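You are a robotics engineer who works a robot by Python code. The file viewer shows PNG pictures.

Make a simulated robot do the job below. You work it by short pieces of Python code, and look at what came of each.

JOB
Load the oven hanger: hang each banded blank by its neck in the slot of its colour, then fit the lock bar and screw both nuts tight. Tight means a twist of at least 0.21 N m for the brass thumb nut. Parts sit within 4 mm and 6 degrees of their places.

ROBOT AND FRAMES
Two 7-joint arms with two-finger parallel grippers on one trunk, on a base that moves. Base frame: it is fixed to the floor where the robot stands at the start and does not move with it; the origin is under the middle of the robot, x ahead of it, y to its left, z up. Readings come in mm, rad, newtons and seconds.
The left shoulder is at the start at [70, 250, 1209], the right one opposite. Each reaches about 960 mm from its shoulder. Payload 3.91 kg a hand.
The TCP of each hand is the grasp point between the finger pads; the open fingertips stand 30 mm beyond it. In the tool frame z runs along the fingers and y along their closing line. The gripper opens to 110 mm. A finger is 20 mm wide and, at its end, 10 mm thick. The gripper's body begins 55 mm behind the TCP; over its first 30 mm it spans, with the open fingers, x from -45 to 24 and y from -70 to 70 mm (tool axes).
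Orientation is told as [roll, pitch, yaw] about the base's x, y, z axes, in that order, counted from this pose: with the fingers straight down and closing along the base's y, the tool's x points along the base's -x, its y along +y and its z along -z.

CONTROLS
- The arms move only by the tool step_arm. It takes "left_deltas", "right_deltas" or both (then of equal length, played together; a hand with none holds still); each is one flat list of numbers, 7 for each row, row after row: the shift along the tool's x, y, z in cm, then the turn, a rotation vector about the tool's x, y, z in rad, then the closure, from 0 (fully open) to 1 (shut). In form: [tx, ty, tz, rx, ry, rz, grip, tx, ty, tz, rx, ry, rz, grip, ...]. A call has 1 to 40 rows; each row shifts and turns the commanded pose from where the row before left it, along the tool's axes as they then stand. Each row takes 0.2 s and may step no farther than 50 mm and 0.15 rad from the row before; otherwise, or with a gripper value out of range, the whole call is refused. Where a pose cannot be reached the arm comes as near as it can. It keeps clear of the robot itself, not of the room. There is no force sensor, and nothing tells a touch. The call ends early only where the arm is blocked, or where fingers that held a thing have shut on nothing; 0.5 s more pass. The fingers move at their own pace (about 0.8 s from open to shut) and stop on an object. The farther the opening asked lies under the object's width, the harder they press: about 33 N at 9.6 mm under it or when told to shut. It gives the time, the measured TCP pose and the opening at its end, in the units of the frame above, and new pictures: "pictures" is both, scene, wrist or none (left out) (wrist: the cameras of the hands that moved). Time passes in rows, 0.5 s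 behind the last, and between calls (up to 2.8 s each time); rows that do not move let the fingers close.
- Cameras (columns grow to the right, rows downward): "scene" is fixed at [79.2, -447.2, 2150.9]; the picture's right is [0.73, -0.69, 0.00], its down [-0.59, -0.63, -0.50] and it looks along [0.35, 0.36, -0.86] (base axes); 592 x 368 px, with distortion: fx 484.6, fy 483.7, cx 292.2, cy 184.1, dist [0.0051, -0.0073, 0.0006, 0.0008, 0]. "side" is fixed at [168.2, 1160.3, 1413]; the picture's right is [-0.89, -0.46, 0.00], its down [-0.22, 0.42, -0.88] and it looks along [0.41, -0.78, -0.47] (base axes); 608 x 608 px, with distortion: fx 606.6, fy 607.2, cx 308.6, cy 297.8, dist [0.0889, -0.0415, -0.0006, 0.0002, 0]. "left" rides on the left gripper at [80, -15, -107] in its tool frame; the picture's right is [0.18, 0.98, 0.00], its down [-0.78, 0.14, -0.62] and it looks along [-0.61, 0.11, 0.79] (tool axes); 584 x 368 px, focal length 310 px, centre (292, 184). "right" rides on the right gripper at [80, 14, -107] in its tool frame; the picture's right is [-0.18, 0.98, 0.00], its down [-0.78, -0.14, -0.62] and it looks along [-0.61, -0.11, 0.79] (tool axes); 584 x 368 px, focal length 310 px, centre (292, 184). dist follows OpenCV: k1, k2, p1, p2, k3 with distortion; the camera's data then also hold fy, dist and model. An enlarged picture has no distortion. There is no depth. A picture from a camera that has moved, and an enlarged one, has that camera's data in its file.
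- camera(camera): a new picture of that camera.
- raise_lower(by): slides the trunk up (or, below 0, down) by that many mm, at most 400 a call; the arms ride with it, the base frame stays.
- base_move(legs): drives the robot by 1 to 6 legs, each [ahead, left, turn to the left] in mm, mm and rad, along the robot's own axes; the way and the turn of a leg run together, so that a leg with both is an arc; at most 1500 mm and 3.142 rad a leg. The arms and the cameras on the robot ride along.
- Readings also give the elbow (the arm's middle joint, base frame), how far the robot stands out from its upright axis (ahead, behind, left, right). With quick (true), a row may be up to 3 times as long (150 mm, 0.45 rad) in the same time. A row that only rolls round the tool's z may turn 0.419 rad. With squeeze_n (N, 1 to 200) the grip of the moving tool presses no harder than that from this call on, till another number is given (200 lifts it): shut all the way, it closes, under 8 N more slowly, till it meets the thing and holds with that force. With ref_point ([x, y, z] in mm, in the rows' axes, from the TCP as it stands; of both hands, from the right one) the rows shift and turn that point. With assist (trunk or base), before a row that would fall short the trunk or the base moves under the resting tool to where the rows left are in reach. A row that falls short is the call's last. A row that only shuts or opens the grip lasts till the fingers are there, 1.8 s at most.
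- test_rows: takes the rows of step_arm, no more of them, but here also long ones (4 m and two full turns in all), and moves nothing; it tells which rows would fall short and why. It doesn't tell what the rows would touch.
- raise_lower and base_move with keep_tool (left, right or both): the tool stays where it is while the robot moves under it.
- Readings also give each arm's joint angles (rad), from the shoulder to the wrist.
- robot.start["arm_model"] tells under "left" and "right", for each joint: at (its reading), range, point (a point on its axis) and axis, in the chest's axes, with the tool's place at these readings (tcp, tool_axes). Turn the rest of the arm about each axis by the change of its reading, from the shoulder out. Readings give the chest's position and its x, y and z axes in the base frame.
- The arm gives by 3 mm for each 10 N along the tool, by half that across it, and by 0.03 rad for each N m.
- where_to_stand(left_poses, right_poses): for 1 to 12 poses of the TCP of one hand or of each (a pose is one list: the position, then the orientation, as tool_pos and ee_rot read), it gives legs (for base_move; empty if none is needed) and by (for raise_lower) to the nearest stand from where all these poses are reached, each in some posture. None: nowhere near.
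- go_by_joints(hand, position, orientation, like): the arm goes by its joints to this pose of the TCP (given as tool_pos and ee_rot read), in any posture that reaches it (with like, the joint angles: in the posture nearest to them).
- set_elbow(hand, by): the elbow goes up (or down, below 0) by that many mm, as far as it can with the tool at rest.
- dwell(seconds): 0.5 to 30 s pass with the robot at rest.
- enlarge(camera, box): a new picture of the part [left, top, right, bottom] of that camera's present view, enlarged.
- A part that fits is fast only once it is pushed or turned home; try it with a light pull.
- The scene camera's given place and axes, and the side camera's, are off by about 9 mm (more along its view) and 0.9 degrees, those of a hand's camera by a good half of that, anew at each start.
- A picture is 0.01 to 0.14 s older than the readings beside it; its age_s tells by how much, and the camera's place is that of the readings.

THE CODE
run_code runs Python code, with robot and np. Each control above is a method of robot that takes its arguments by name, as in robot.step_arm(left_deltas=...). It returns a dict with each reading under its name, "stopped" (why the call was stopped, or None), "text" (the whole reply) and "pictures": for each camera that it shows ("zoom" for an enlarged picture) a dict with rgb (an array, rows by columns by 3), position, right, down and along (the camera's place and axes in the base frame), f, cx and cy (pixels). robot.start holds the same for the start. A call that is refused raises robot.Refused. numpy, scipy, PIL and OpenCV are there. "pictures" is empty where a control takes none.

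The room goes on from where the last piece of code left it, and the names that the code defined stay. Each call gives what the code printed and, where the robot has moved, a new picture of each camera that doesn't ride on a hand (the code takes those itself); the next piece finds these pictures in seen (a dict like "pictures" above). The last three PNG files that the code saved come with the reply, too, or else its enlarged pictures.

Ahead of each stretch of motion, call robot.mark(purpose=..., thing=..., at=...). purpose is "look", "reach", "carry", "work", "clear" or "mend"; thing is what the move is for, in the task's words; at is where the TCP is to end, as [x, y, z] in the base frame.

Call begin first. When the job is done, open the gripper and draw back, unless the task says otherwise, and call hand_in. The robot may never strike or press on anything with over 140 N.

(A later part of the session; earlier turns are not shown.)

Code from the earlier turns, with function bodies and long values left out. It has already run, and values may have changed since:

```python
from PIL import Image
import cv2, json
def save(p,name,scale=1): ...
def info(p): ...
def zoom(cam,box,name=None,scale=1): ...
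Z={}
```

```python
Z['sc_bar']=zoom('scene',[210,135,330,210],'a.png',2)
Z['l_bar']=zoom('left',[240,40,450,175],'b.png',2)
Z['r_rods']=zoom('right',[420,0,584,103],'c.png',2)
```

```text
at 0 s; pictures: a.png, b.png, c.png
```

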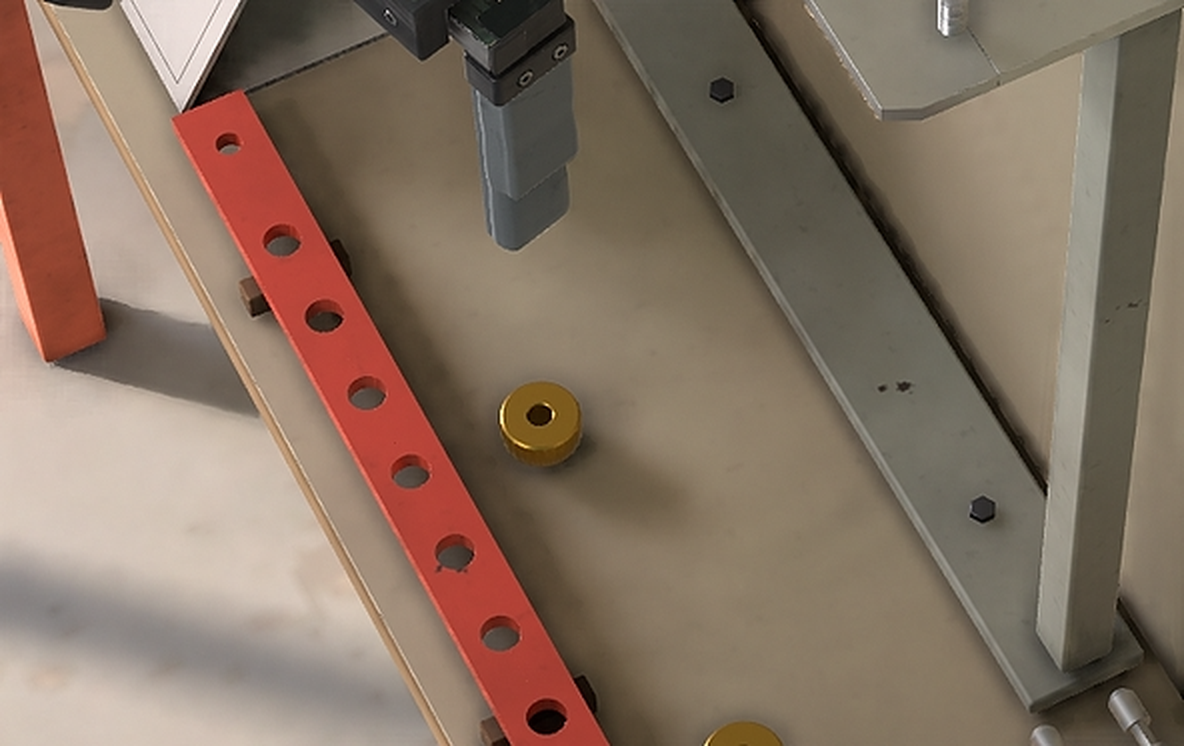

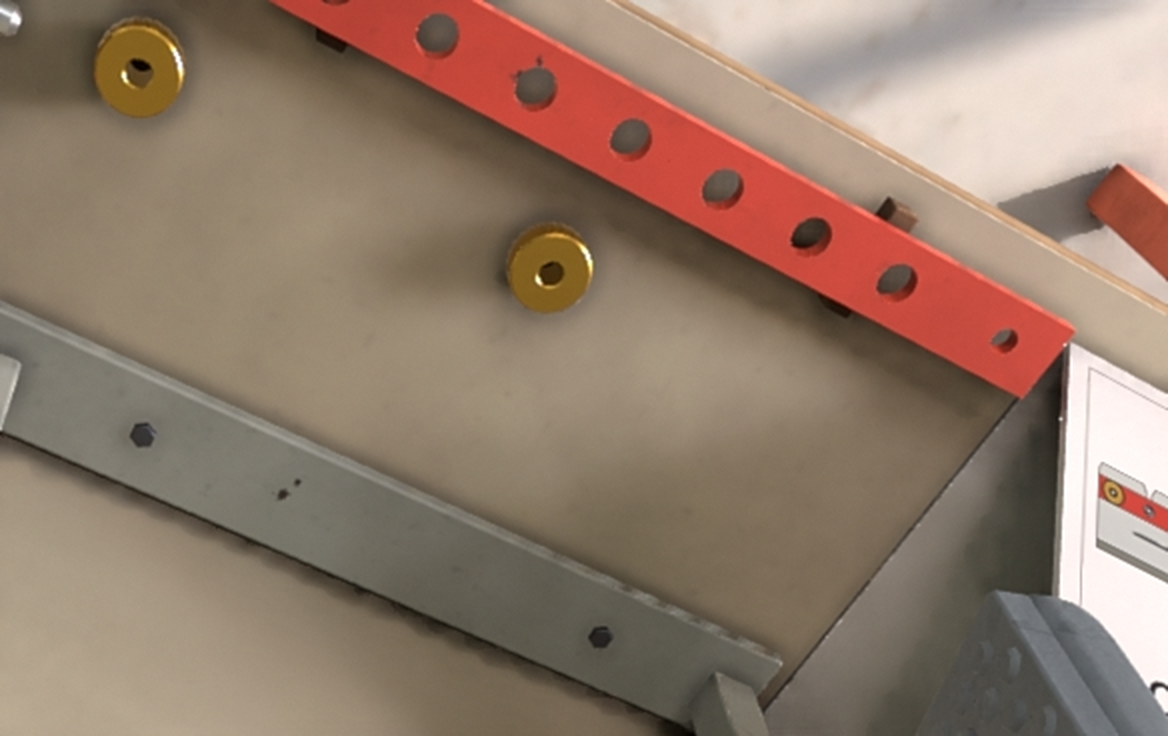

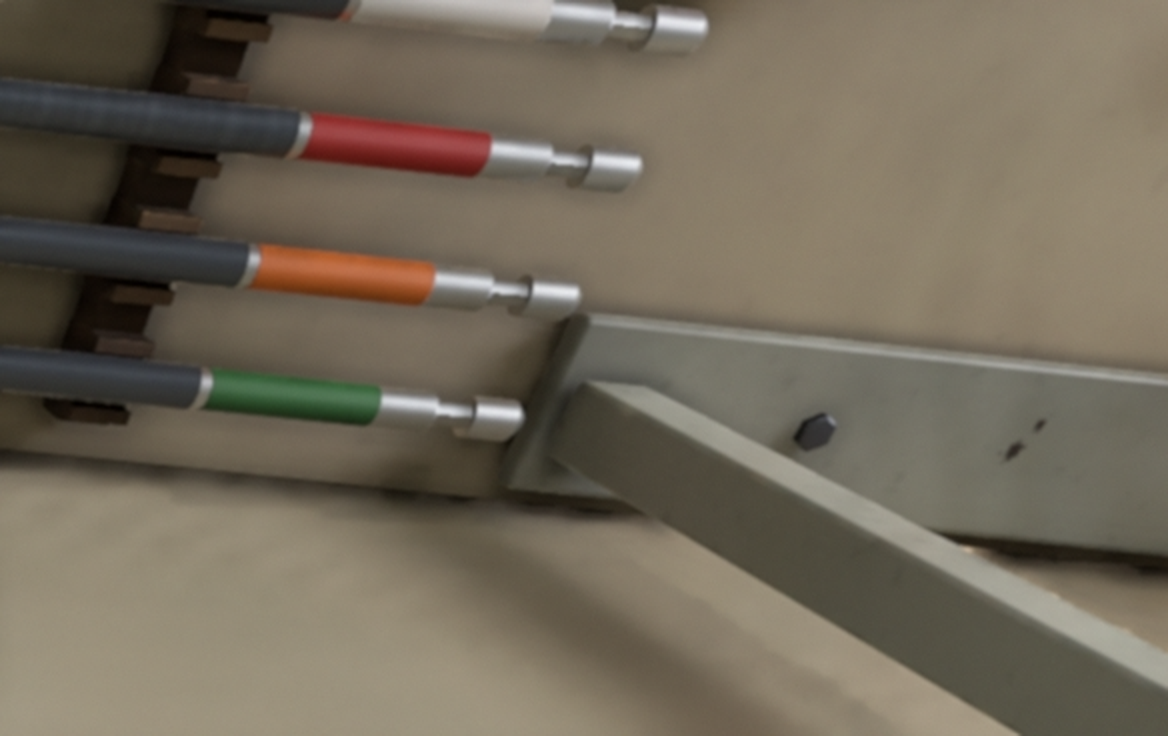

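```python
Z['sc_tail']=zoom('scene',[300,280,400,345],'a.png',2)
Z['sd_tail']=zoom('side',[415,230,515,330],'b.png',2)
Z['r_tail']=zoom('right',[260,0,380,75],'c.png',2)
```

```text
at 0 s; pictures: a.png, b.png, c.png
```

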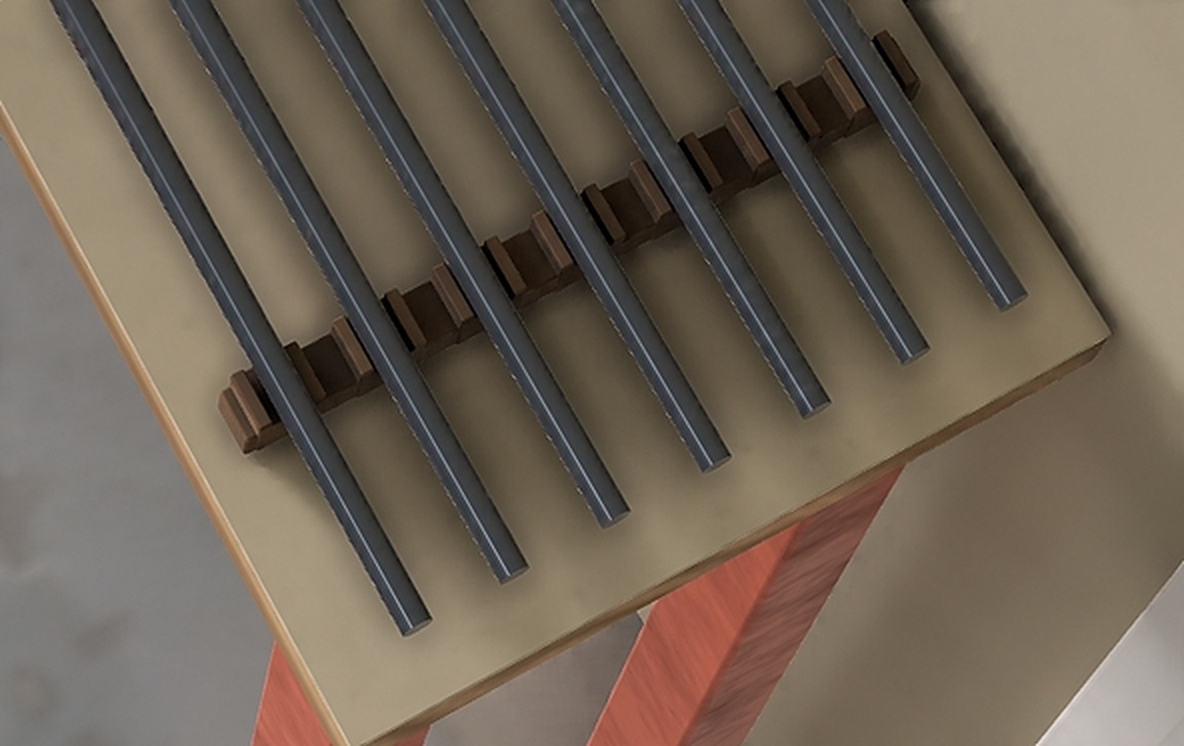

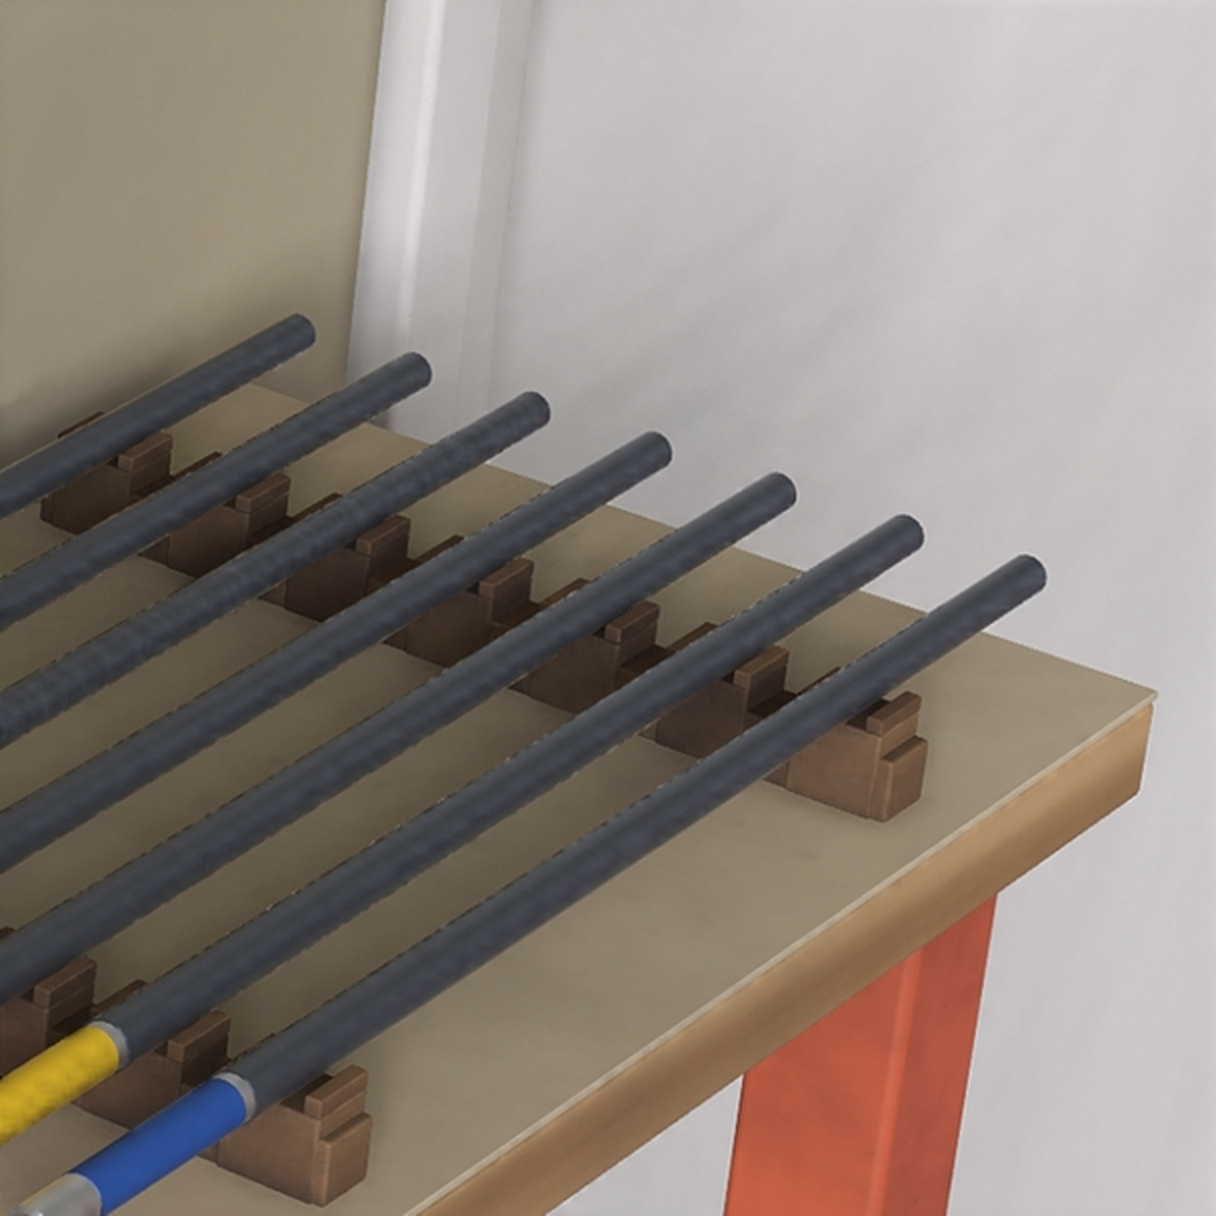

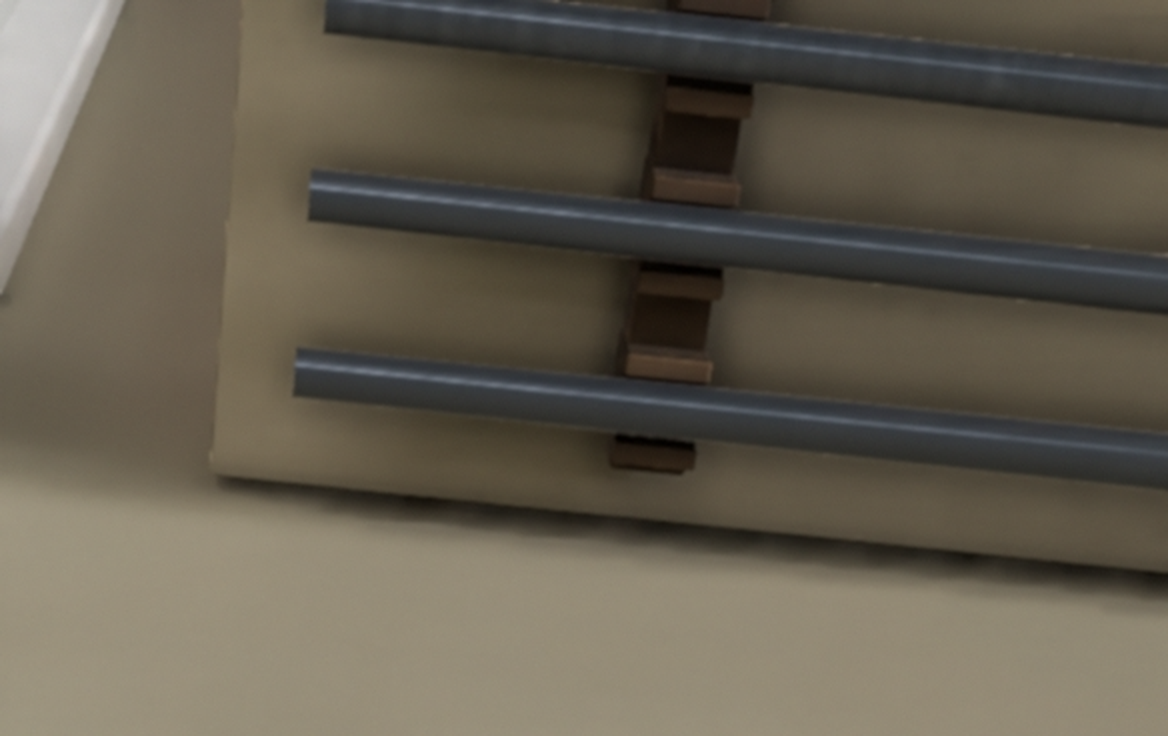

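```python
from scipy.spatial.transform import Rotation as Rot
from scipy.optimize import least_squares
np.set_printoptions(precision=2,suppress=True,linewidth=160)
CAMOF={'sc':'scene','sd':'side','l':'left','r':'right'}
OBS=[]
def ob(z,scale=2,**kw):
    for k,v in kw.items(): OBS.append((z,k,np.array(v,float)/scale))
ob('sc_heads',nutA=(334,220),bsR=(153,314),b7=(71,166),bcRw=(240,356),bcRf=(139,402),
   t_blue=(206,431),t_yellow=(306,382),t_purple=(414,330),t_white=(520,282),t_red=(627,232),t_orange=(732,180),t_green=(836,132))
ob('sd_heads',nutA=(418,942),bsR=(645,1029),b7=(495,1128),bcRw=(651,964),bcRf=(766,1016),
   t_green=(79,639),t_orange=(189,686),t_red=(302,735),t_white=(418,787),t_purple=(538,840),t_yellow=(659,894),t_blue=(776,946))
ob('l_heads',nutA=(835,351),bsR=(905,149),b7=(1072,240),bcRw=(810,168),bcRf=(856,52),
   t_blue=(775,62),t_yellow=(735,174),t_purple=(692,290),t_white=(652,398),t_red=(614,499),t_orange=(578,594),t_green=(546,686))
ob('r_rods',t_white=(706,31),t_red=(640,171),t_orange=(578,300),t_green=(521,420),boltR=(818,432),spot1=(1014,451),spot2=(1040,425))
ob('sd_bar',nutA=(914,329),nutB=(538,570),boltR=(452,271),spot1=(307,359),spot2=(319,373),bsR=(1079,393),b7=(970,465),b6=(882,523),b5=(790,584),b4=(695,647),b3=(596,712),b2=(493,779),b1=(386,850),bsL=(239,947),bcLf=(220,1019),bcLw=(132,964))
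ob('sc_bar',nutB=(540,414),boltR=(983,507),boltL=(722,88),spot1=(904,386),spot2=(882,387),b7=(546,716),b6=(500,633),b5=(455,551),b4=(411,471),b3=(367,392),b2=(324,315),b1=(281,240),bsL=(228,143),bcLf=(173,120),bcLw=(245,90))
ob('l_bar',nutA=(138,73),nutB=(549,274),boltR=(142,436),boltL=(600,638),spot1=(283,494),spot2=(297,482),b6=(437,36),b5=(535,89),b4=(630,140),b3=(722,189),b2=(811,237),b1=(897,283),bsL=(1005,341),bcLf=(1076,331),bcLw=(1022,399))
ob('sc_tail',e_blue=(417,627),e_yellow=(514,574),e_purple=(615,519),e_white=(716,464),e_red=(817,410),e_orange=(916,355),e_green=(1014,302),tabRf=(360,745))
ob('sd_tail',e_green=(299,332),e_orange=(415,370),e_red=(533,410),e_white=(655,450),e_purple=(779,491),e_yellow=(907,533),e_blue=(1029,573))
ob('r_tail',e_red=(326,9),e_orange=(309,195),e_green=(295,372))
# hanger: teeth T0 (left end) .. T7 (right end); l/r = front top corners
ob('sc_top',T7r=(513,675),T7l=(395,483),T6r=(356,423),T6l=(314,356),T5r=(275,299),T5l=(235,234),T4r=(199,178),T4l=(160,115),T3r=(124,60),
   studR=(617,480),pbR=(938,514),seamR=(674,627),pur_tl=(621,163),pur_tr=(685,251),pur_br=(681,339),pur_bl=(618,250),or_tl=(539,40),or_tr=(600,127),or_br=(596,216),or_bl=(536,128),wh_br=(515,95))
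ob('sc_top2',studL=(275,125),pbL=(505,65),red_tl=(477,128),red_tr=(533,207),red_br=(535,297),red_bl=(481,217),ye_tl=(552,236),ye_tr=(608,317),ye_br=(610,407),ye_bl=(554,326),gr_tl=(628,348),gr_br=(686,519),bl_tl=(706,461),bl_br=(764,634),T3r=(453,719),T3l=(414,655),T2r=(380,602),T2l=(341,541))
ob('sd_top',studL=(501,604),pbL=(95,742),red_tl=(525,398),red_tr=(671,360),red_br=(682,559),red_bl=(537,601),ye_tl=(723,346),ye_tr=(864,309),ye_br=(872,505),ye_bl=(733,545),gr_tl=(914,296),gr_br=(1054,452),bl_tl=(1096,248),T0l=(577,890),T0r=(881,793),T1l=(973,763),T1r=(1075,730),T2l=(1164,702),seamL=(381,842))
ob('sd_top2',pur_tl=(749,297),pur_tr=(863,267),pur_br=(860,445),pur_bl=(747,478),or_tl=(587,339),or_tr=(707,308),or_br=(706,490),or_bl=(589,524),wh_br=(546,536),bl_br=(379,584),bl_tl=(247,430),gr_tl=(65,478),gr_br=(205,633),pbR=(934,436),
   T2l=(125,944),T2r=(226,911),T3l=(315,882),T3r=(411,852),T4l=(496,824),T4r=(588,795),T5l=(669,768),T5r=(758,740),T6l=(835,714),T6r=(920,687))
ob('l_top',T7r=(171,234),T7l=(527,351),T6r=(631,386),T6l=(746,422),T5r=(842,455),T5l=(949,489),T4r=(1040,520),seamR=(81,369))
def camR(p): return np.array([p['right'],p['down'],p['along']]).T
def orth(R):
    u,s,vt=np.linalg.svd(R); return u@vt
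CORR={c:np.zeros(6) for c in ['scene','side','left','right']}
def campose(p,cam,corr=None):
    c=(corr or CORR)[cam]; R=orth(camR(p))
    return p['position']+R@c[:3], R@Rot.from_rotvec(c[3:]).as_matrix()
def cof(z): return CAMOF[z.split('_')[0]]
def proj(z,X,corr=None):
    p=Z[z]; o,R=campose(p,cof(z),corr); d=(np.asarray(X)-o)@R
    return np.stack([p['f']*d[...,0]/d[...,2]+p['cx'],p['f']*d[...,1]/d[...,2]+p['cy']],-1)
def ray(z,uv,corr=None):
    p=Z[z]; o,R=campose(p,cof(z),corr); d=R@np.array([(uv[0]-p['cx'])/p['f'],(uv[1]-p['cy'])/p['f'],1]); return o,d/np.linalg.norm(d)
def tri(lst):
    A=np.zeros((3,3));b=np.zeros(3)
    for z,uv in lst:
        o,d=ray(z,uv); M=np.eye(3)-np.outer(d,d); A+=M;b+=M@o
    X=np.linalg.solve(A,b)
    return X,[float(np.linalg.norm(np.cross(X-ray(z,uv)[0],ray(z,uv)[1]))) for z,uv in lst]
names=sorted({k for z,k,v in OBS if len({cof(z2) for z2,k2,_ in OBS if k2==k})>1})
for k in names:
    X,e=tri([(z,v) for z,k2,v in OBS if k2==k]); print(k,X,np.array(e))
```

```text
T2l [ 663.6   299.24 1091.71] [ 2.12 13.21 14.4 ]
T2r [ 665.64  286.67 1085.3 ] [5.57 5.57]
T3l [ 660.67  270.02 1085.65] [5.43 5.43]
T3r [ 653.73  250.71 1084.44] [3.6  3.83 7.44]
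T4l [ 650.39  234.26 1085.81] [5.4 5.4]
T4r [ 646.11  216.36 1089.54] [8.66 2.99 6.76]
T5l [ 641.28  199.29 1089.54] [8.31 3.04 6.25]
T5r [ 635.82  180.01 1089.51] [8.21 3.19 6.1 ]
T6l [ 631.16  162.89 1089.5 ] [7.77 3.19 5.55]
T6r [ 625.72  143.45 1089.52] [7.75 3.42 5.53]
T7l [ 610.71  122.26 1100.55] [4.62 4.62]
T7r [ 594.83   69.95 1101.15] [3.81 3.81]
b1 [580.71 364.74 720.33] [6.84 5.52 7.42]
b2 [570.96 329.87 720.1 ] [6.94 5.47 7.06]
b3 [561.05 295.06 719.63] [7.01 5.32 6.67]
b4 [551.17 260.13 719.24] [7.07 5.19 6.44]
b5 [541.18 225.32 719.1 ] [7.02 4.95 6.07]
b6 [531.07 190.46 719.05] [6.99 4.82 5.83]
b7 [520.6  154.22 718.48] [4.61 6.18 6.82 6.12 4.49]
bcLf [586.03 432.77 720.1 ] [6.86 6.52 8.39]
bcLw [613.18 424.97 719.99] [7.69 6.68 8.86]
bcRf [489.03  94.75 718.2 ] [5.03 6.87 4.94]
bcRw [516.02  86.58 718.1 ] [4.64 7.58 5.41]
bl_br [ 695.05  200.65 1112.12] [2.66 2.66]
bl_tl [ 702.    225.78 1139.4 ] [3.01 1.44 1.58]
boltL [762.   320.51 686.13] [3.91 3.91]
boltR [690.35 116.98 713.5 ] [ 8.82 10.73  5.2   3.4 ]
bsL [593.78 410.15 720.64] [6.91 5.88 7.81]
bsR [506.32 109.65 718.61] [6.02 5.18 6.23 4.91]
e_blue [ 385.31 -295.43  725.03] [6.57 6.57]
e_green [ 561.03 -339.98  726.36] [ 4.38 11.63 11.49]
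e_orange [ 532.4  -331.9   726.09] [ 4.2  11.68 11.39]
e_purple [ 441.22 -311.39  724.88] [6.37 6.37]
e_red [ 503.93 -323.81  725.44] [ 4.08 11.8  11.77]
e_white [ 470.02 -319.67  724.85] [6.36 6.36]
e_yellow [ 412.43 -303.2   724.95] [6.61 6.61]
gr_br [ 704.51  235.2  1111.5 ] [3.38 1.65 1.73]
gr_tl [ 712.09  260.47 1139.17] [2.81 1.35 1.46]
nutA [558.43  99.24 718.08] [5.58 6.55 5.35 6.65 5.35]
nutB [599.74 246.48 718.25] [7.29 4.61 6.47]
or_bl [ 682.2   156.52 1112.14] [2.5 2.5]
or_br [ 674.8   131.14 1112.4 ] [2.61 2.61]
or_tl [ 682.5   156.37 1140.23] [2.26 2.26]
or_tr [ 675.01  131.12 1140.61] [2.65 2.65]
pbL [ 777.76  372.93 1096.75] [2.28 2.28]
pbR [ 679.29   36.13 1098.79] [2.82 2.82]
pur_bl [ 672.11  121.82 1112.34] [2.46 2.46]
pur_br [ 664.86   96.29 1112.72] [2.76 2.76]
pur_tl [ 672.05  121.84 1140.46] [2.33 2.33]
pur_tr [ 664.89   96.56 1140.88] [2.8 2.8]
red_bl [ 732.67  330.77 1111.54] [2.44 2.44]
red_br [ 725.29  305.06 1111.6 ] [2.38 2.38]
red_tl [ 732.68  330.24 1139.37] [1.93 1.93]
red_tr [ 725.6   304.6  1139.39] [2.07 2.07]
seamR [ 625.67   55.77 1102.25] [3.79 3.79]
spot1 [705.92 172.56 711.5 ] [ 8.87 10.6   5.56  3.98]
spot2 [699.86 177.22 711.53] [ 8.75 10.67  5.24  3.79]
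studL [ 709.94  372.26 1125.29] [2.1 2.1]
t_blue [494.18  75.74 722.23] [5.2  7.12 4.7 ]
t_green [666.77  28.75 727.61] [ 5.46 11.02  2.49  9.37]
t_orange [637.98  36.92 727.57] [ 5.32 10.75  1.95  9.5 ]
t_purple [549.97  59.9  722.96] [5.1  7.69 4.88]
t_red [609.16  45.22 727.28] [ 5.64 10.49  2.19  9.68]
t_white [580.24  53.74 726.87] [ 5.65 10.28  2.19  9.44]
t_yellow [520.94  68.32 722.64] [5.2  7.17 4.72]
wh_br [ 684.96  165.75 1112.22] [2.62 2.62]
ye_bl [ 722.57  295.95 1111.58] [2.38 2.38]
ye_br [ 715.29  270.19 1111.69] [2.46 2.46]
ye_tl [ 722.8   295.5  1139.51] [2.05 2.05]
ye_tr [ 715.42  269.94 1139.67] [2.17 2.17]
at 0 s; pictures: none, as the robot has not moved
```

```python
OBS=[o for o in OBS if not(o[0]=='sd_top2' and o[1][0]=='T')]
ob('sd_top2',T1l=(125,944),T1r=(226,911),T2l=(315,882),T2r=(411,852),T3l=(496,824),T3r=(588,795),T4l=(669,768),T4r=(758,740),T5l=(835,714),T5r=(920,687),T6l=(995,664),T6r=(1075,638))
P={}
FIX={}  # name -> (xyz, sigma)
def bundle(verbose=True,extra=None):
    global CORR
    names=sorted({k for z,k,v in OBS if len({(cof(z2),tuple(np.round(Z[z2]['position']/10))) for z2,k2,_ in OBS if k2==k})>1 or k in FIX})
    X0=[]
    for k in names:
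        X0.append(FIX[k][0] if k in FIX else tri([(z,v) for z,k2,v in OBS if k2==k])[0])
    idx={k:i for i,k in enumerate(names)}
    cams=list(CORR)
    obs=[o for o in OBS if o[1] in idx]
    byz={}
    for z,k,v in obs: byz.setdefault(z,[]).append((idx[k],v))
    groups=[[k for k in names if k[0]=='T' or k in('pbL','pbR','seamR','seamL')],
            [k for k in names if k in('b1','b2','b3','b4','b5','b6','b7','bsL','bsR','bcLf','bcLw','bcRf','bcRw')],
            [k for k in names if k[:2] in('t_','e_')],[k for k in names if k.endswith(('_tl','_tr'))],[k for k in names if k.endswith(('_bl','_br'))],['nutA','nutB'],['boltL','boltR']]
    def res(x):
        corr={c:x[6*i:6*i+6] for i,c in enumerate(cams)}; X=x[24:].reshape(-1,3); r=[]
        for z,l in byz.items():
            ii=[a for a,b in l]; uv=np.array([b for a,b in l]); r.append(((proj(z,X[ii],corr)-uv)/0.7).ravel())
        for c in cams:
            s=(1 if c in('scene','side') else 0.55)
            r.append(corr[c]/(s*np.array([4.5,4.5,7,.009,.009,.009])))
        for g in groups:
            zz=X[[idx[k] for k in g],2]; r.append((zz-zz.mean())/0.3)
        for k in FIX: r.append((X[idx[k]]-FIX[k][0])/FIX[k][1])
        if extra: r.append(extra(corr,X,idx))
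        return np.concatenate(r)
    x0=np.concatenate([CORR[c] for c in cams]+X0)
    s=least_squares(res,x0,x_scale='jac',loss='soft_l1',f_scale=2)
    CORR={c:s.x[6*i:6*i+6] for i,c in enumerate(cams)}; X=s.x[24:].reshape(-1,3)
    cov=np.linalg.inv(s.jac.T@s.jac); sd=np.sqrt(np.diag(cov))
    for k in names:P[k]=X[idx[k]]
    for i,c in enumerate(cams): print(c,CORR[c][:3],np.degrees(CORR[c][3:]),'sd',sd[6*i:6*i+3],np.degrees(sd[6*i+3:6*i+6]))
    for z,k,v in obs:
        e=proj(z,P[k])-v
        if np.linalg.norm(e)>1.8: print('  res',z,k,e)
    if verbose:
        for k in names: print(k,P[k],sd[24+3*idx[k]:27+3*idx[k]])
bundle()
```

```text
scene [  1.22 -11.43  -0.93] [-0.13 -0.24  0.09] sd [2.97 2.27 4.36] [0.06 0.11 0.13]
side [ 0.47 -5.15 -1.13] [ 0.05 -0.55  0.21] sd [3.43 3.19 4.56] [0.06 0.13 0.09]
left [ 0.48 -0.18  7.13] [ 0.06  0.07 -0.28] sd [1.87 1.87 2.83] [0.09 0.11 0.13]
right [-1.78 -2.59 -2.58] [ 0.25 -0.16  0.13] sd [2.2  2.29 2.96] [0.23 0.17 0.14]
T2l [ 658.81  299.77 1104.39] [2.58 2.31 2.84]
T2r [ 653.7   281.34 1104.28] [2.57 2.27 2.84]
T3l [ 648.96  265.12 1104.42] [2.56 2.24 2.84]
T3r [ 643.75  246.7  1104.25] [2.54 2.19 2.84]
T4l [ 639.21  230.29 1104.37] [2.54 2.17 2.84]
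T4r [ 633.86  212.24 1104.42] [2.52 2.12 2.84]
T5l [ 629.18  195.98 1104.47] [2.51 2.09 2.84]
T5r [ 623.95  177.63 1104.46] [2.5  2.07 2.84]
T6l [ 619.29  161.43 1104.39] [2.5  2.04 2.84]
T6r [ 614.27  143.03 1104.33] [2.49 2.02 2.84]
T7l [ 609.54  126.72 1104.26] [2.49 2.   2.85]
T7r [ 594.17   75.51 1104.59] [2.48 1.95 2.85]
b1 [584.04 368.05 725.19] [2.63 2.48 3.88]
b2 [574.33 333.32 725.2 ] [2.6  2.4  3.88]
b3 [564.46 298.7  725.11] [2.58 2.32 3.87]
b4 [554.66 263.99 725.06] [2.56 2.25 3.87]
b5 [544.82 229.42 725.1 ] [2.54 2.19 3.87]
b6 [534.89 194.8  725.17] [2.53 2.13 3.87]
b7 [525.01 160.23 725.21] [2.51 2.08 3.87]
bcLf [589.1  435.95 724.93] [2.67 2.65 3.88]
bcLw [615.82 428.33 724.86] [2.71 2.66 3.88]
bcRf [493.34 100.01 725.06] [2.48 2.02 3.87]
bcRw [519.99  92.04 724.98] [2.52 2.03 3.87]
bl_br [ 698.65  208.74 1118.67] [2.66 2.19 2.83]
bl_tl [ 706.    233.91 1146.52] [2.67 2.23 2.77]
boltL [747.16 313.05 715.38] [2.98 2.54 3.97]
boltR [692.53 120.79 715.36] [2.84 2.19 3.95]
bsL [596.97 413.35 725.18] [2.67 2.6  3.88]
bsR [512.24 115.16 725.12] [2.5  2.04 3.87]
e_blue [ 392.77 -286.76  729.53] [2.65 2.41 3.86]
e_green [ 563.83 -335.53  729.48] [2.91 2.56 3.88]
e_orange [ 535.19 -327.47  729.5 ] [2.85 2.52 3.88]
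e_purple [ 448.66 -302.58  729.48] [2.72 2.45 3.87]
e_red [ 506.81 -319.32  729.37] [2.8  2.49 3.87]
e_white [ 477.46 -310.8   729.47] [2.76 2.48 3.87]
e_yellow [ 419.85 -294.47  729.5 ] [2.68 2.43 3.87]
gr_br [ 708.52  243.34 1118.73] [2.68 2.26 2.83]
gr_tl [ 715.86  268.47 1146.49] [2.69 2.3  2.77]
nutA [563.27 103.79 723.95] [2.58 2.06 3.88]
nutB [603.01 250.69 723.95] [2.64 2.27 3.89]
or_bl [ 686.12  164.8  1118.55] [2.63 2.12 2.83]
or_br [ 678.88  139.49 1118.63] [2.62 2.09 2.83]
or_tl [ 686.4   164.59 1146.53] [2.63 2.12 2.77]
or_tr [ 679.02  139.39 1146.65] [2.62 2.09 2.77]
pbL [ 780.28  380.32 1104.38] [2.89 2.61 2.86]
pbR [ 683.95   44.72 1104.56] [2.67 2.04 2.86]
pur_bl [ 676.27  130.21 1118.58] [2.62 2.08 2.83]
pur_br [ 669.16  104.73 1118.71] [2.61 2.05 2.83]
pur_tl [ 676.18  130.17 1146.56] [2.61 2.08 2.77]
pur_tr [ 669.12  104.92 1146.68] [2.6  2.05 2.77]
red_bl [ 735.44  338.3  1118.72] [2.76 2.47 2.83]
red_br [ 728.25  312.72 1118.7 ] [2.74 2.41 2.83]
red_tl [ 735.52  337.74 1146.58] [2.75 2.46 2.78]
red_tr [ 728.55  312.21 1146.48] [2.73 2.4  2.77]
seamR [ 625.46   61.68 1104.45] [2.54 1.97 2.85]
spot1 [708.12 176.18 713.26] [2.86 2.27 3.97]
spot2 [702.05 180.81 713.28] [2.85 2.27 3.97]
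studL [ 712.55  379.59 1132.61] [2.72 2.54 2.8 ]
t_blue [498.41  81.28 729.3 ] [2.49 2.01 3.86]
t_green [669.07  32.84 729.56] [2.8  2.11 3.86]
t_orange [640.28  40.88 729.67] [2.73 2.09 3.86]
t_purple [553.81  65.72 729.57] [2.57 2.04 3.86]
t_red [611.41  49.1  729.7 ] [2.68 2.07 3.86]
t_white [582.45  57.53 729.64] [2.62 2.05 3.86]
t_yellow [525.01  74.   729.48] [2.52 2.02 3.86]
wh_br [ 688.8   173.98 1118.63] [2.64 2.14 2.83]
ye_bl [ 725.58  303.66 1118.65] [2.73 2.38 2.83]
ye_br [ 718.45  278.01 1118.63] [2.71 2.33 2.83]
ye_tl [ 725.83  303.15 1146.53] [2.72 2.38 2.77]
ye_tr [ 718.58  277.7  1146.54] [2.7  2.33 2.77]
at 0 s; pictures: none, as the robot has not moved
```

```python
d=P['pbL']-P['pbR']; ang=np.arctan2(d[0],d[1]); print(np.degrees(ang))
U=np.array([np.sin(ang),np.cos(ang),0]); N=np.array([np.cos(ang),-np.sin(ang),0]); UP=np.array([0,0,1.])
W=np.array([N,U,UP]).T
def loc(X): return np.asarray(X)@W
def glob(L): return W@np.asarray(L,float)
def onz(z,uv,h,scale=2):
    o,d=ray(z,np.array(uv)/scale); return o+d*(h-o[2])/d[2]
for k in P: print(k,loc(P[k]),end=' | ')
print()
h=1104.4
for nm,uv in dict(s7l=(512,380),s7r=(526,404),s6l=(429,257),s6r=(443,280),s5l=(350,137),s5r=(361,160),ch6=(412,421),ch7=(423,447),studbase=(611,566),board=(697,402)).items(): print(nm,loc(onz('sc_top',uv,h)))
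print('studR',loc(onz('sc_top',(617,480),1132.6)))
for nm,uv in dict(s1l=(382,343),s1r=(393,362)).items(): print(nm,loc(onz('sc_top2',uv,h)))
# blank profile from left cam (purple)
for nm,uv in dict(tip=(692,290),headend=(640,266),neckend=(602,247),band0=(541,218),band1=(364,128),dark=(351,121)).items(): print(nm,loc(onz('l_heads',uv,729.5)))
print('table', tri([('sc_heads',np.array((720,162))/2),('sd_heads',np.array((105,806))/2)]))
print('rack', tri([('sc_tail',np.array((250,454))/2),('sd_tail',np.array((922,797))/2)]))
for uv in [(1110,335),(908,2)]: print('back edge',loc(onz('sc_tail',uv,705)))
print('front',loc(onz('sc_tail',(0,103),705)))
for uv in [(1072,445),(1104,492)]: print('rack1',loc(onz('sc_heads',uv,730)))
for uv in [(880,33),(912,82)]: print('rack2',loc(onz('sc_tail',uv,730)))
def toolR(rpy): return Rot.from_euler('xyz',rpy).as_matrix()@np.diag([-1,1,-1.])
S=robot.start
def pose(hand,s=None):
    s=s or S; return np.array(s[hand+'_tool_pos'],float),toolR(s[hand+'_ee_rot'])
def draw(z,pts=(),lines=(),name='a.png',scale=2):
    im=np.array(Image.fromarray(Z[z]['rgb']).resize((Z[z]['rgb'].shape[1]*scale,Z[z]['rgb'].shape[0]*scale),Image.LANCZOS))
    for X in pts:
        uv=proj(z,X)*scale-0.5
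        if np.all(abs(uv)<1e5): cv2.circle(im,tuple(int(round(a*16)) for a in uv),3*16,(0,255,255),1,cv2.LINE_AA,4)
    for L in lines:
        uv=proj(z,np.array(L))*scale-0.5; cv2.polylines(im,[np.round(uv*16).astype(np.int32)],False,(255,0,255),1,cv2.LINE_AA,4)
    Image.fromarray(im).save(name)
def fingerlines(hand,s=None):
    s=s or S; p,R=pose(hand,s); g=s[hand+'_finger_gap']/2; L=[]
    for sg in(-1,1):
        L.append([p+R@np.array([x,sg*(g+y),30]) for x,y in[(-10,0),(10,0),(10,10),(-10,10),(-10,0)]])
        for x in(-10,10): L.append([p+R@np.array([x,sg*g,zz]) for zz in(30,-30)])
    return L
Z['sc_lf']=zoom('scene',[225,115,305,165]); draw('sc_lf',lines=fingerlines('left'),name='a.png')
Z['sd_f']=zoom('side',[420,0,520,100]); draw('sd_f',lines=fingerlines('left')+fingerlines('right'),name='b.png')
Z['r_0']=robot.start['pictures']['right']; draw('r_0',lines=fingerlines('right'),name='c.png')
```

```text
16.015440169285718
T2l [ 550.53  469.9  1104.39] | T2r [ 550.71  450.78 1104.28] | T3l [ 550.63  433.87 1104.42] | T3r [ 550.7   414.73 1104.25] | T4l [ 550.86  397.7  1104.37] | T4r [ 550.7   378.88 1104.42] | T5l [ 550.69  361.96 1104.47] | T5r [ 550.73  342.88 1104.46] | T6l [ 550.72  326.02 1104.39] | T6r [ 550.97  306.95 1104.33] | T7l [ 550.92  289.97 1104.26] | T7r [ 550.28  236.51 1104.59] | b1 [459.83 514.9  725.19] | b2 [460.08 478.84 725.2 ] | b3 [460.15 442.84 725.11] | b4 [460.3  406.77 725.06] | b5 [460.37 370.83 725.1 ] | b6 [460.38 334.81 725.17] | b7 [460.42 298.86 725.21] | bcLf [445.96 581.56 724.93] | bcLw [473.75 581.61 724.86] | bcRf [446.6  232.24 725.06] | bcRw [474.41 231.93 724.98] | bl_br [ 613.94  393.4  1118.67] | bl_tl [ 614.06  419.62 1146.52] | boltL [631.79 507.04 715.38] | boltR [632.33 307.17 715.36] | bsL [459.76 562.01 725.18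] | bsR [460.58 252.02 725.12] | e_blue [ 456.64 -167.27  729.53] | e_green [ 634.52 -166.94  729.48] | e_orange [ 604.76 -167.1   729.5 ] | e_purple [ 514.73 -167.05  729.48] | e_red [ 575.24 -167.1   729.37] | e_white [ 544.67 -167.01  729.47] | e_yellow [ 484.8 -167.2  729.5] | gr_br [ 613.88  429.37 1118.73] | gr_tl [ 614.01  455.55 1146.49] | nutA [512.78 255.16 723.95] | nutB [510.44 407.33 723.95] | or_bl [ 614.02  347.7  1118.55] | or_br [ 614.04  321.38 1118.63] | or_tl [ 614.35  347.58 1146.53] | or_tr [ 614.21  321.32 1146.65] | pbL [ 645.07  580.84 1104.38] | pbR [ 645.07  231.69 1104.56] | pur_bl [ 614.1   311.74 1118.58] | pur_br [ 614.29  285.29 1118.71] | pur_tl [ 614.03  311.67 1146.56] | pur_tr [ 614.21  285.45 1146.68] | red_bl [ 613.56  528.07 1118.72] | red_br [ 613.71  501.5  1118.7 ] | red_tl [ 613.79  527.56 1146.58] | red_tr [ 614.14  501.1  1146.48] | seamR [ 584.16  231.85 1104.45] | spot1 [632.03 364.71 713.26] | spot2 [624.92 367.49 713.28] | studL [ 580.17  561.45 1132.61] | t_blue [456.64 215.64 729.3 ] | t_green [634.04 216.16 729.56] | t_orange [604.15 215.94 729.67] | t_purple [514.18 215.97 729.57] | t_red [574.13 215.88 729.7 ] | t_white [543.97 216.   729.64] | t_yellow [484.22 215.98 729.48] | wh_br [ 614.06  357.26 1118.63] | ye_bl [ 613.64  492.06 1118.65] | ye_br [ 613.87  465.44 1118.63] | ye_tl [ 614.01  491.64 1146.53] | ye_tr [ 614.07  465.17 1146.54] | 
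s7l [ 584.2   301.65 1104.4 ]
s7r [ 583.88  294.9  1104.4 ]
s6l [ 583.75  337.83 1104.4 ]
s6r [ 583.56  331.14 1104.4 ]
s5l [ 583.68  373.79 1104.4 ]
s5r [ 582.92  367.24 1104.4 ]
ch6 [ 561.18  301.89 1104.4 ]
ch7 [ 560.14  295.01 1104.4 ]
studbase [ 580.1   251.05 1104.4 ]
board [ 615.2   279.11 1104.4 ]
studR [ 580.97  251.41 1132.6 ]
s1l [ 583.43  517.51 1104.4 ]
s1r [ 583.15  511.35 1104.4 ]
tip [513.97 216.06 729.5 ]
headend [514.49 202.12 729.5 ]
neckend [514.54 191.94 729.5 ]
band0 [514.95 175.93 729.5 ]
band1 [514.82 130.55 729.5 ]
dark [514.73 127.28 729.5 ]
table (array([652.07,  55.1 , 705.21]), [0.006583430486151634, 0.006583430486161043])
rack (array([ 397.53, -223.86,  705.63]), [0.5664716913204987, 0.5664716913205208])
back edge [ 659.45 -181.98  705.  ]
back edge [661.19 -80.99 705.  ]
front [430.53   7.46 705.  ]
rack1 [643.65 113.68 730.  ]
rack1 [644.21  99.18 730.  ]
rack2 [642.19 -90.26 730.  ]
rack2 [ 642.52 -105.47  730.  ]
at 0 s; pictures: a.png, b.png, c.png
```

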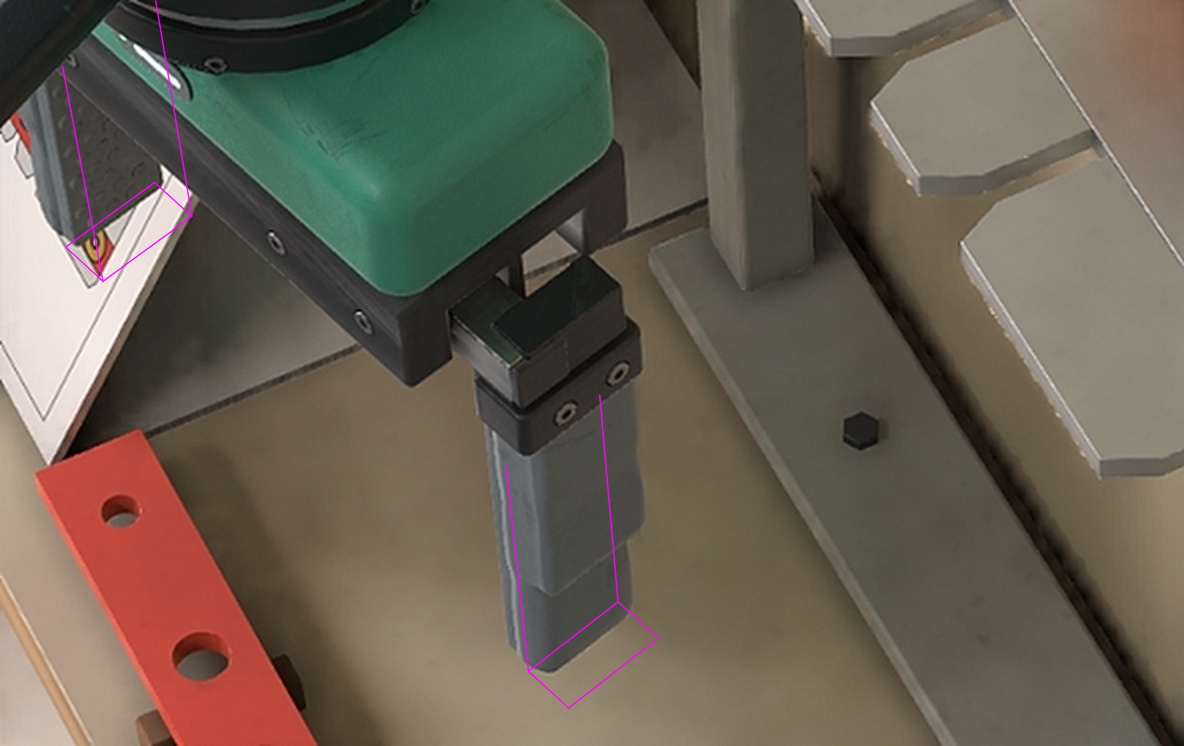

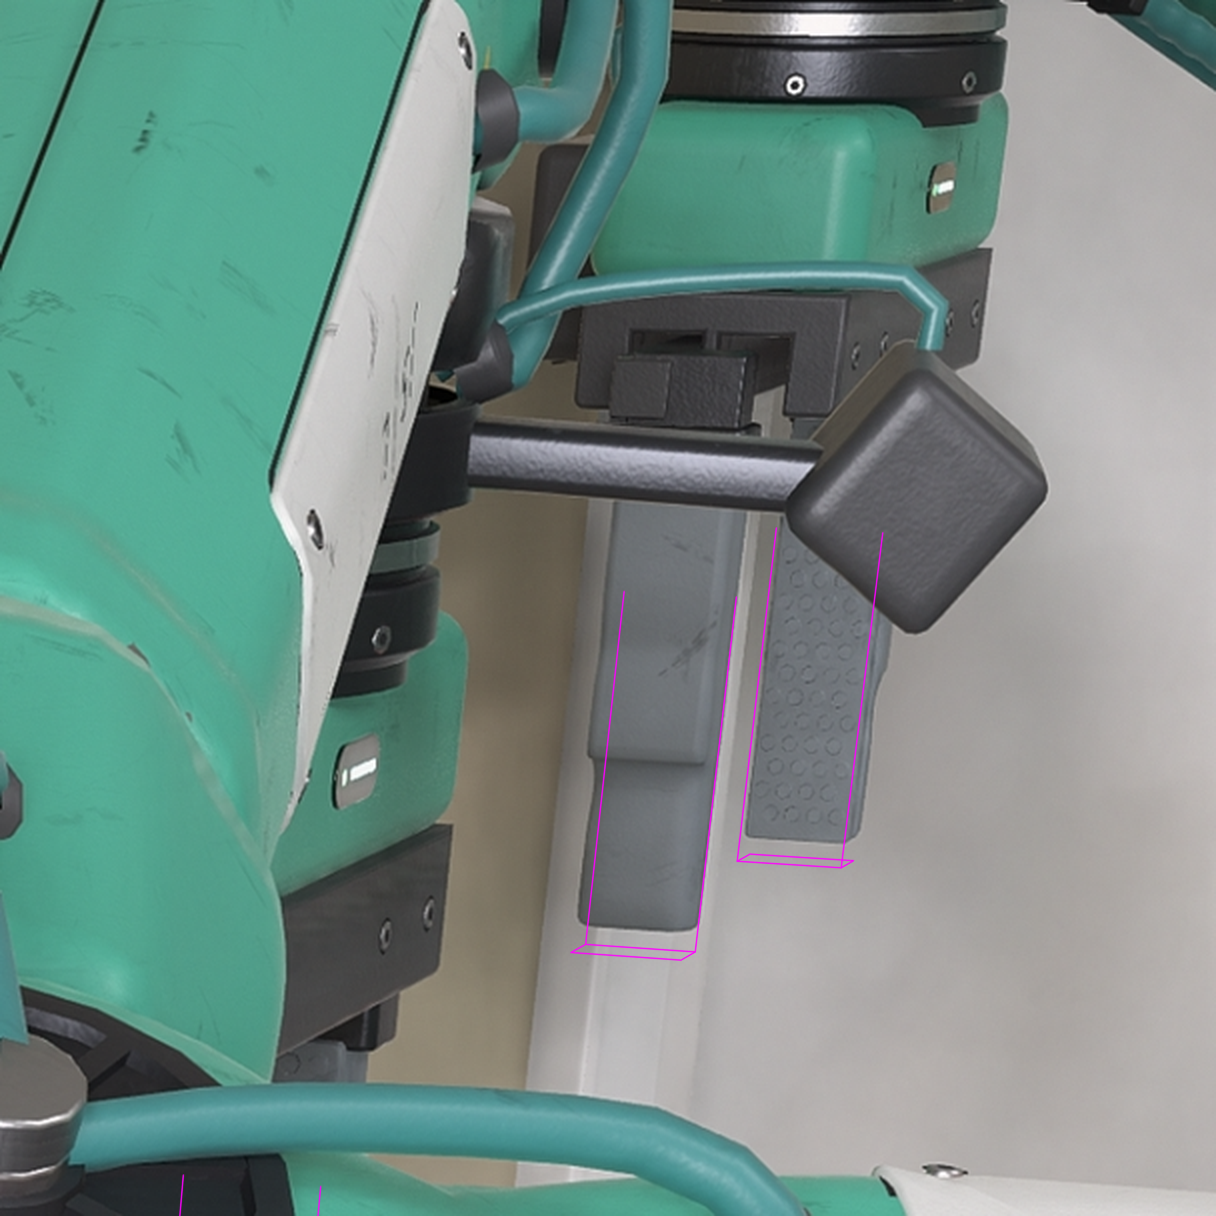

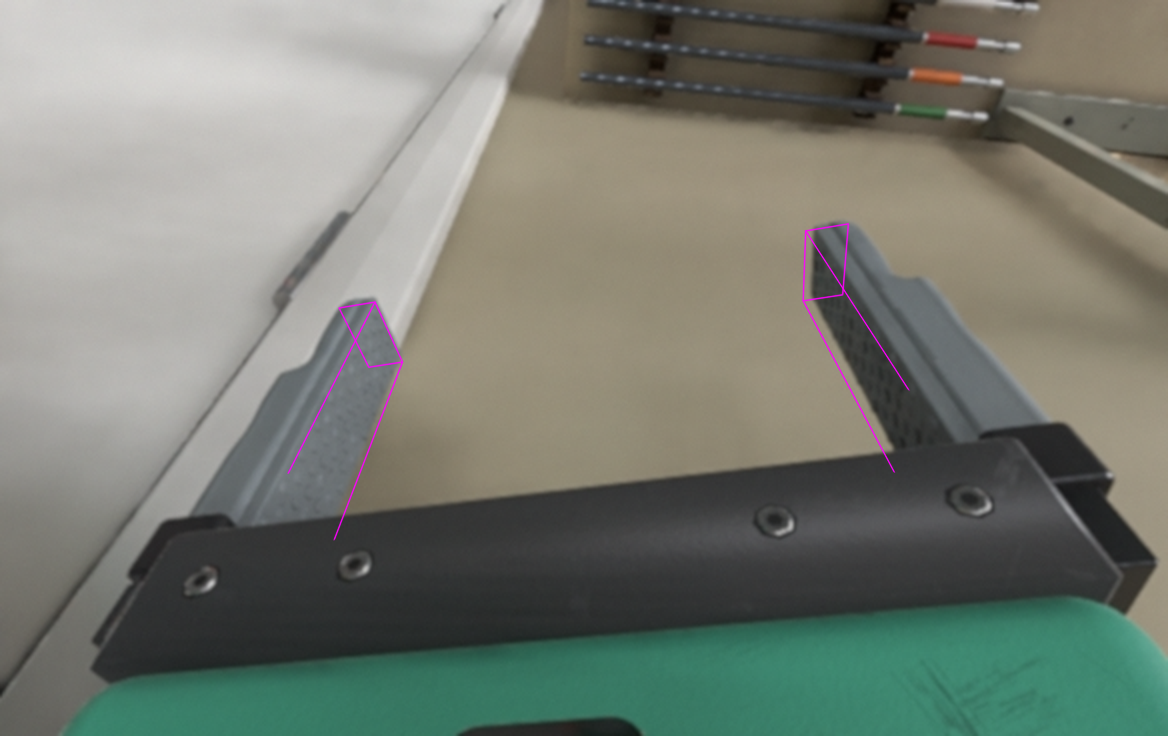

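```python
def mosaic(ps,name,scale=1,cols=2):
    ims=[Image.fromarray(p['rgb']) if isinstance(p,dict) else p for p in ps]
    w=max(i.width for i in ims);h=max(i.height for i in ims); rows=(len(ims)+cols-1)//cols
    M=Image.new('RGB',(w*cols,h*rows))
    for i,im in enumerate(ims): M.paste(im,((i%cols)*w,(i//cols)*h))
    M.resize((int(M.width*scale),int(M.height*scale)),Image.LANCZOS).save(name)
Z['r_f1']=zoom('right',[135,135,235,198]);Z['r_f2']=zoom('right',[365,100,465,163])
Z['l_f1']=zoom('left',[120,92,220,155]);Z['l_f2']=zoom('left',[365,135,465,198])
mosaic([Z[k] for k in('r_f1','r_f2','l_f1','l_f2')],'a.png')
Z['sc_rf']=zoom('scene',[350,200,440,257]); draw('sc_rf',lines=fingerlines('right'),name='b.png')
save(Z['sc_lf'],'c.png',2)
r=robot.camera(camera='right'); print(r['text']); print(info(r['pictures']['right']))
```

```text
taken
{'position': array([ 436.4, -306.8, 1334. ]), 'right': array([0.18, 0.98, 0.  ]), 'down': array([ 0.78, -0.14,  0.61]), 'along': array([ 0.6 , -0.11, -0.79]), 'f': 309.8, 'cx': 292.0, 'cy': 184.0, 'age_s': 0.115}
at 0 s; pictures: a.png, b.png, c.png
```

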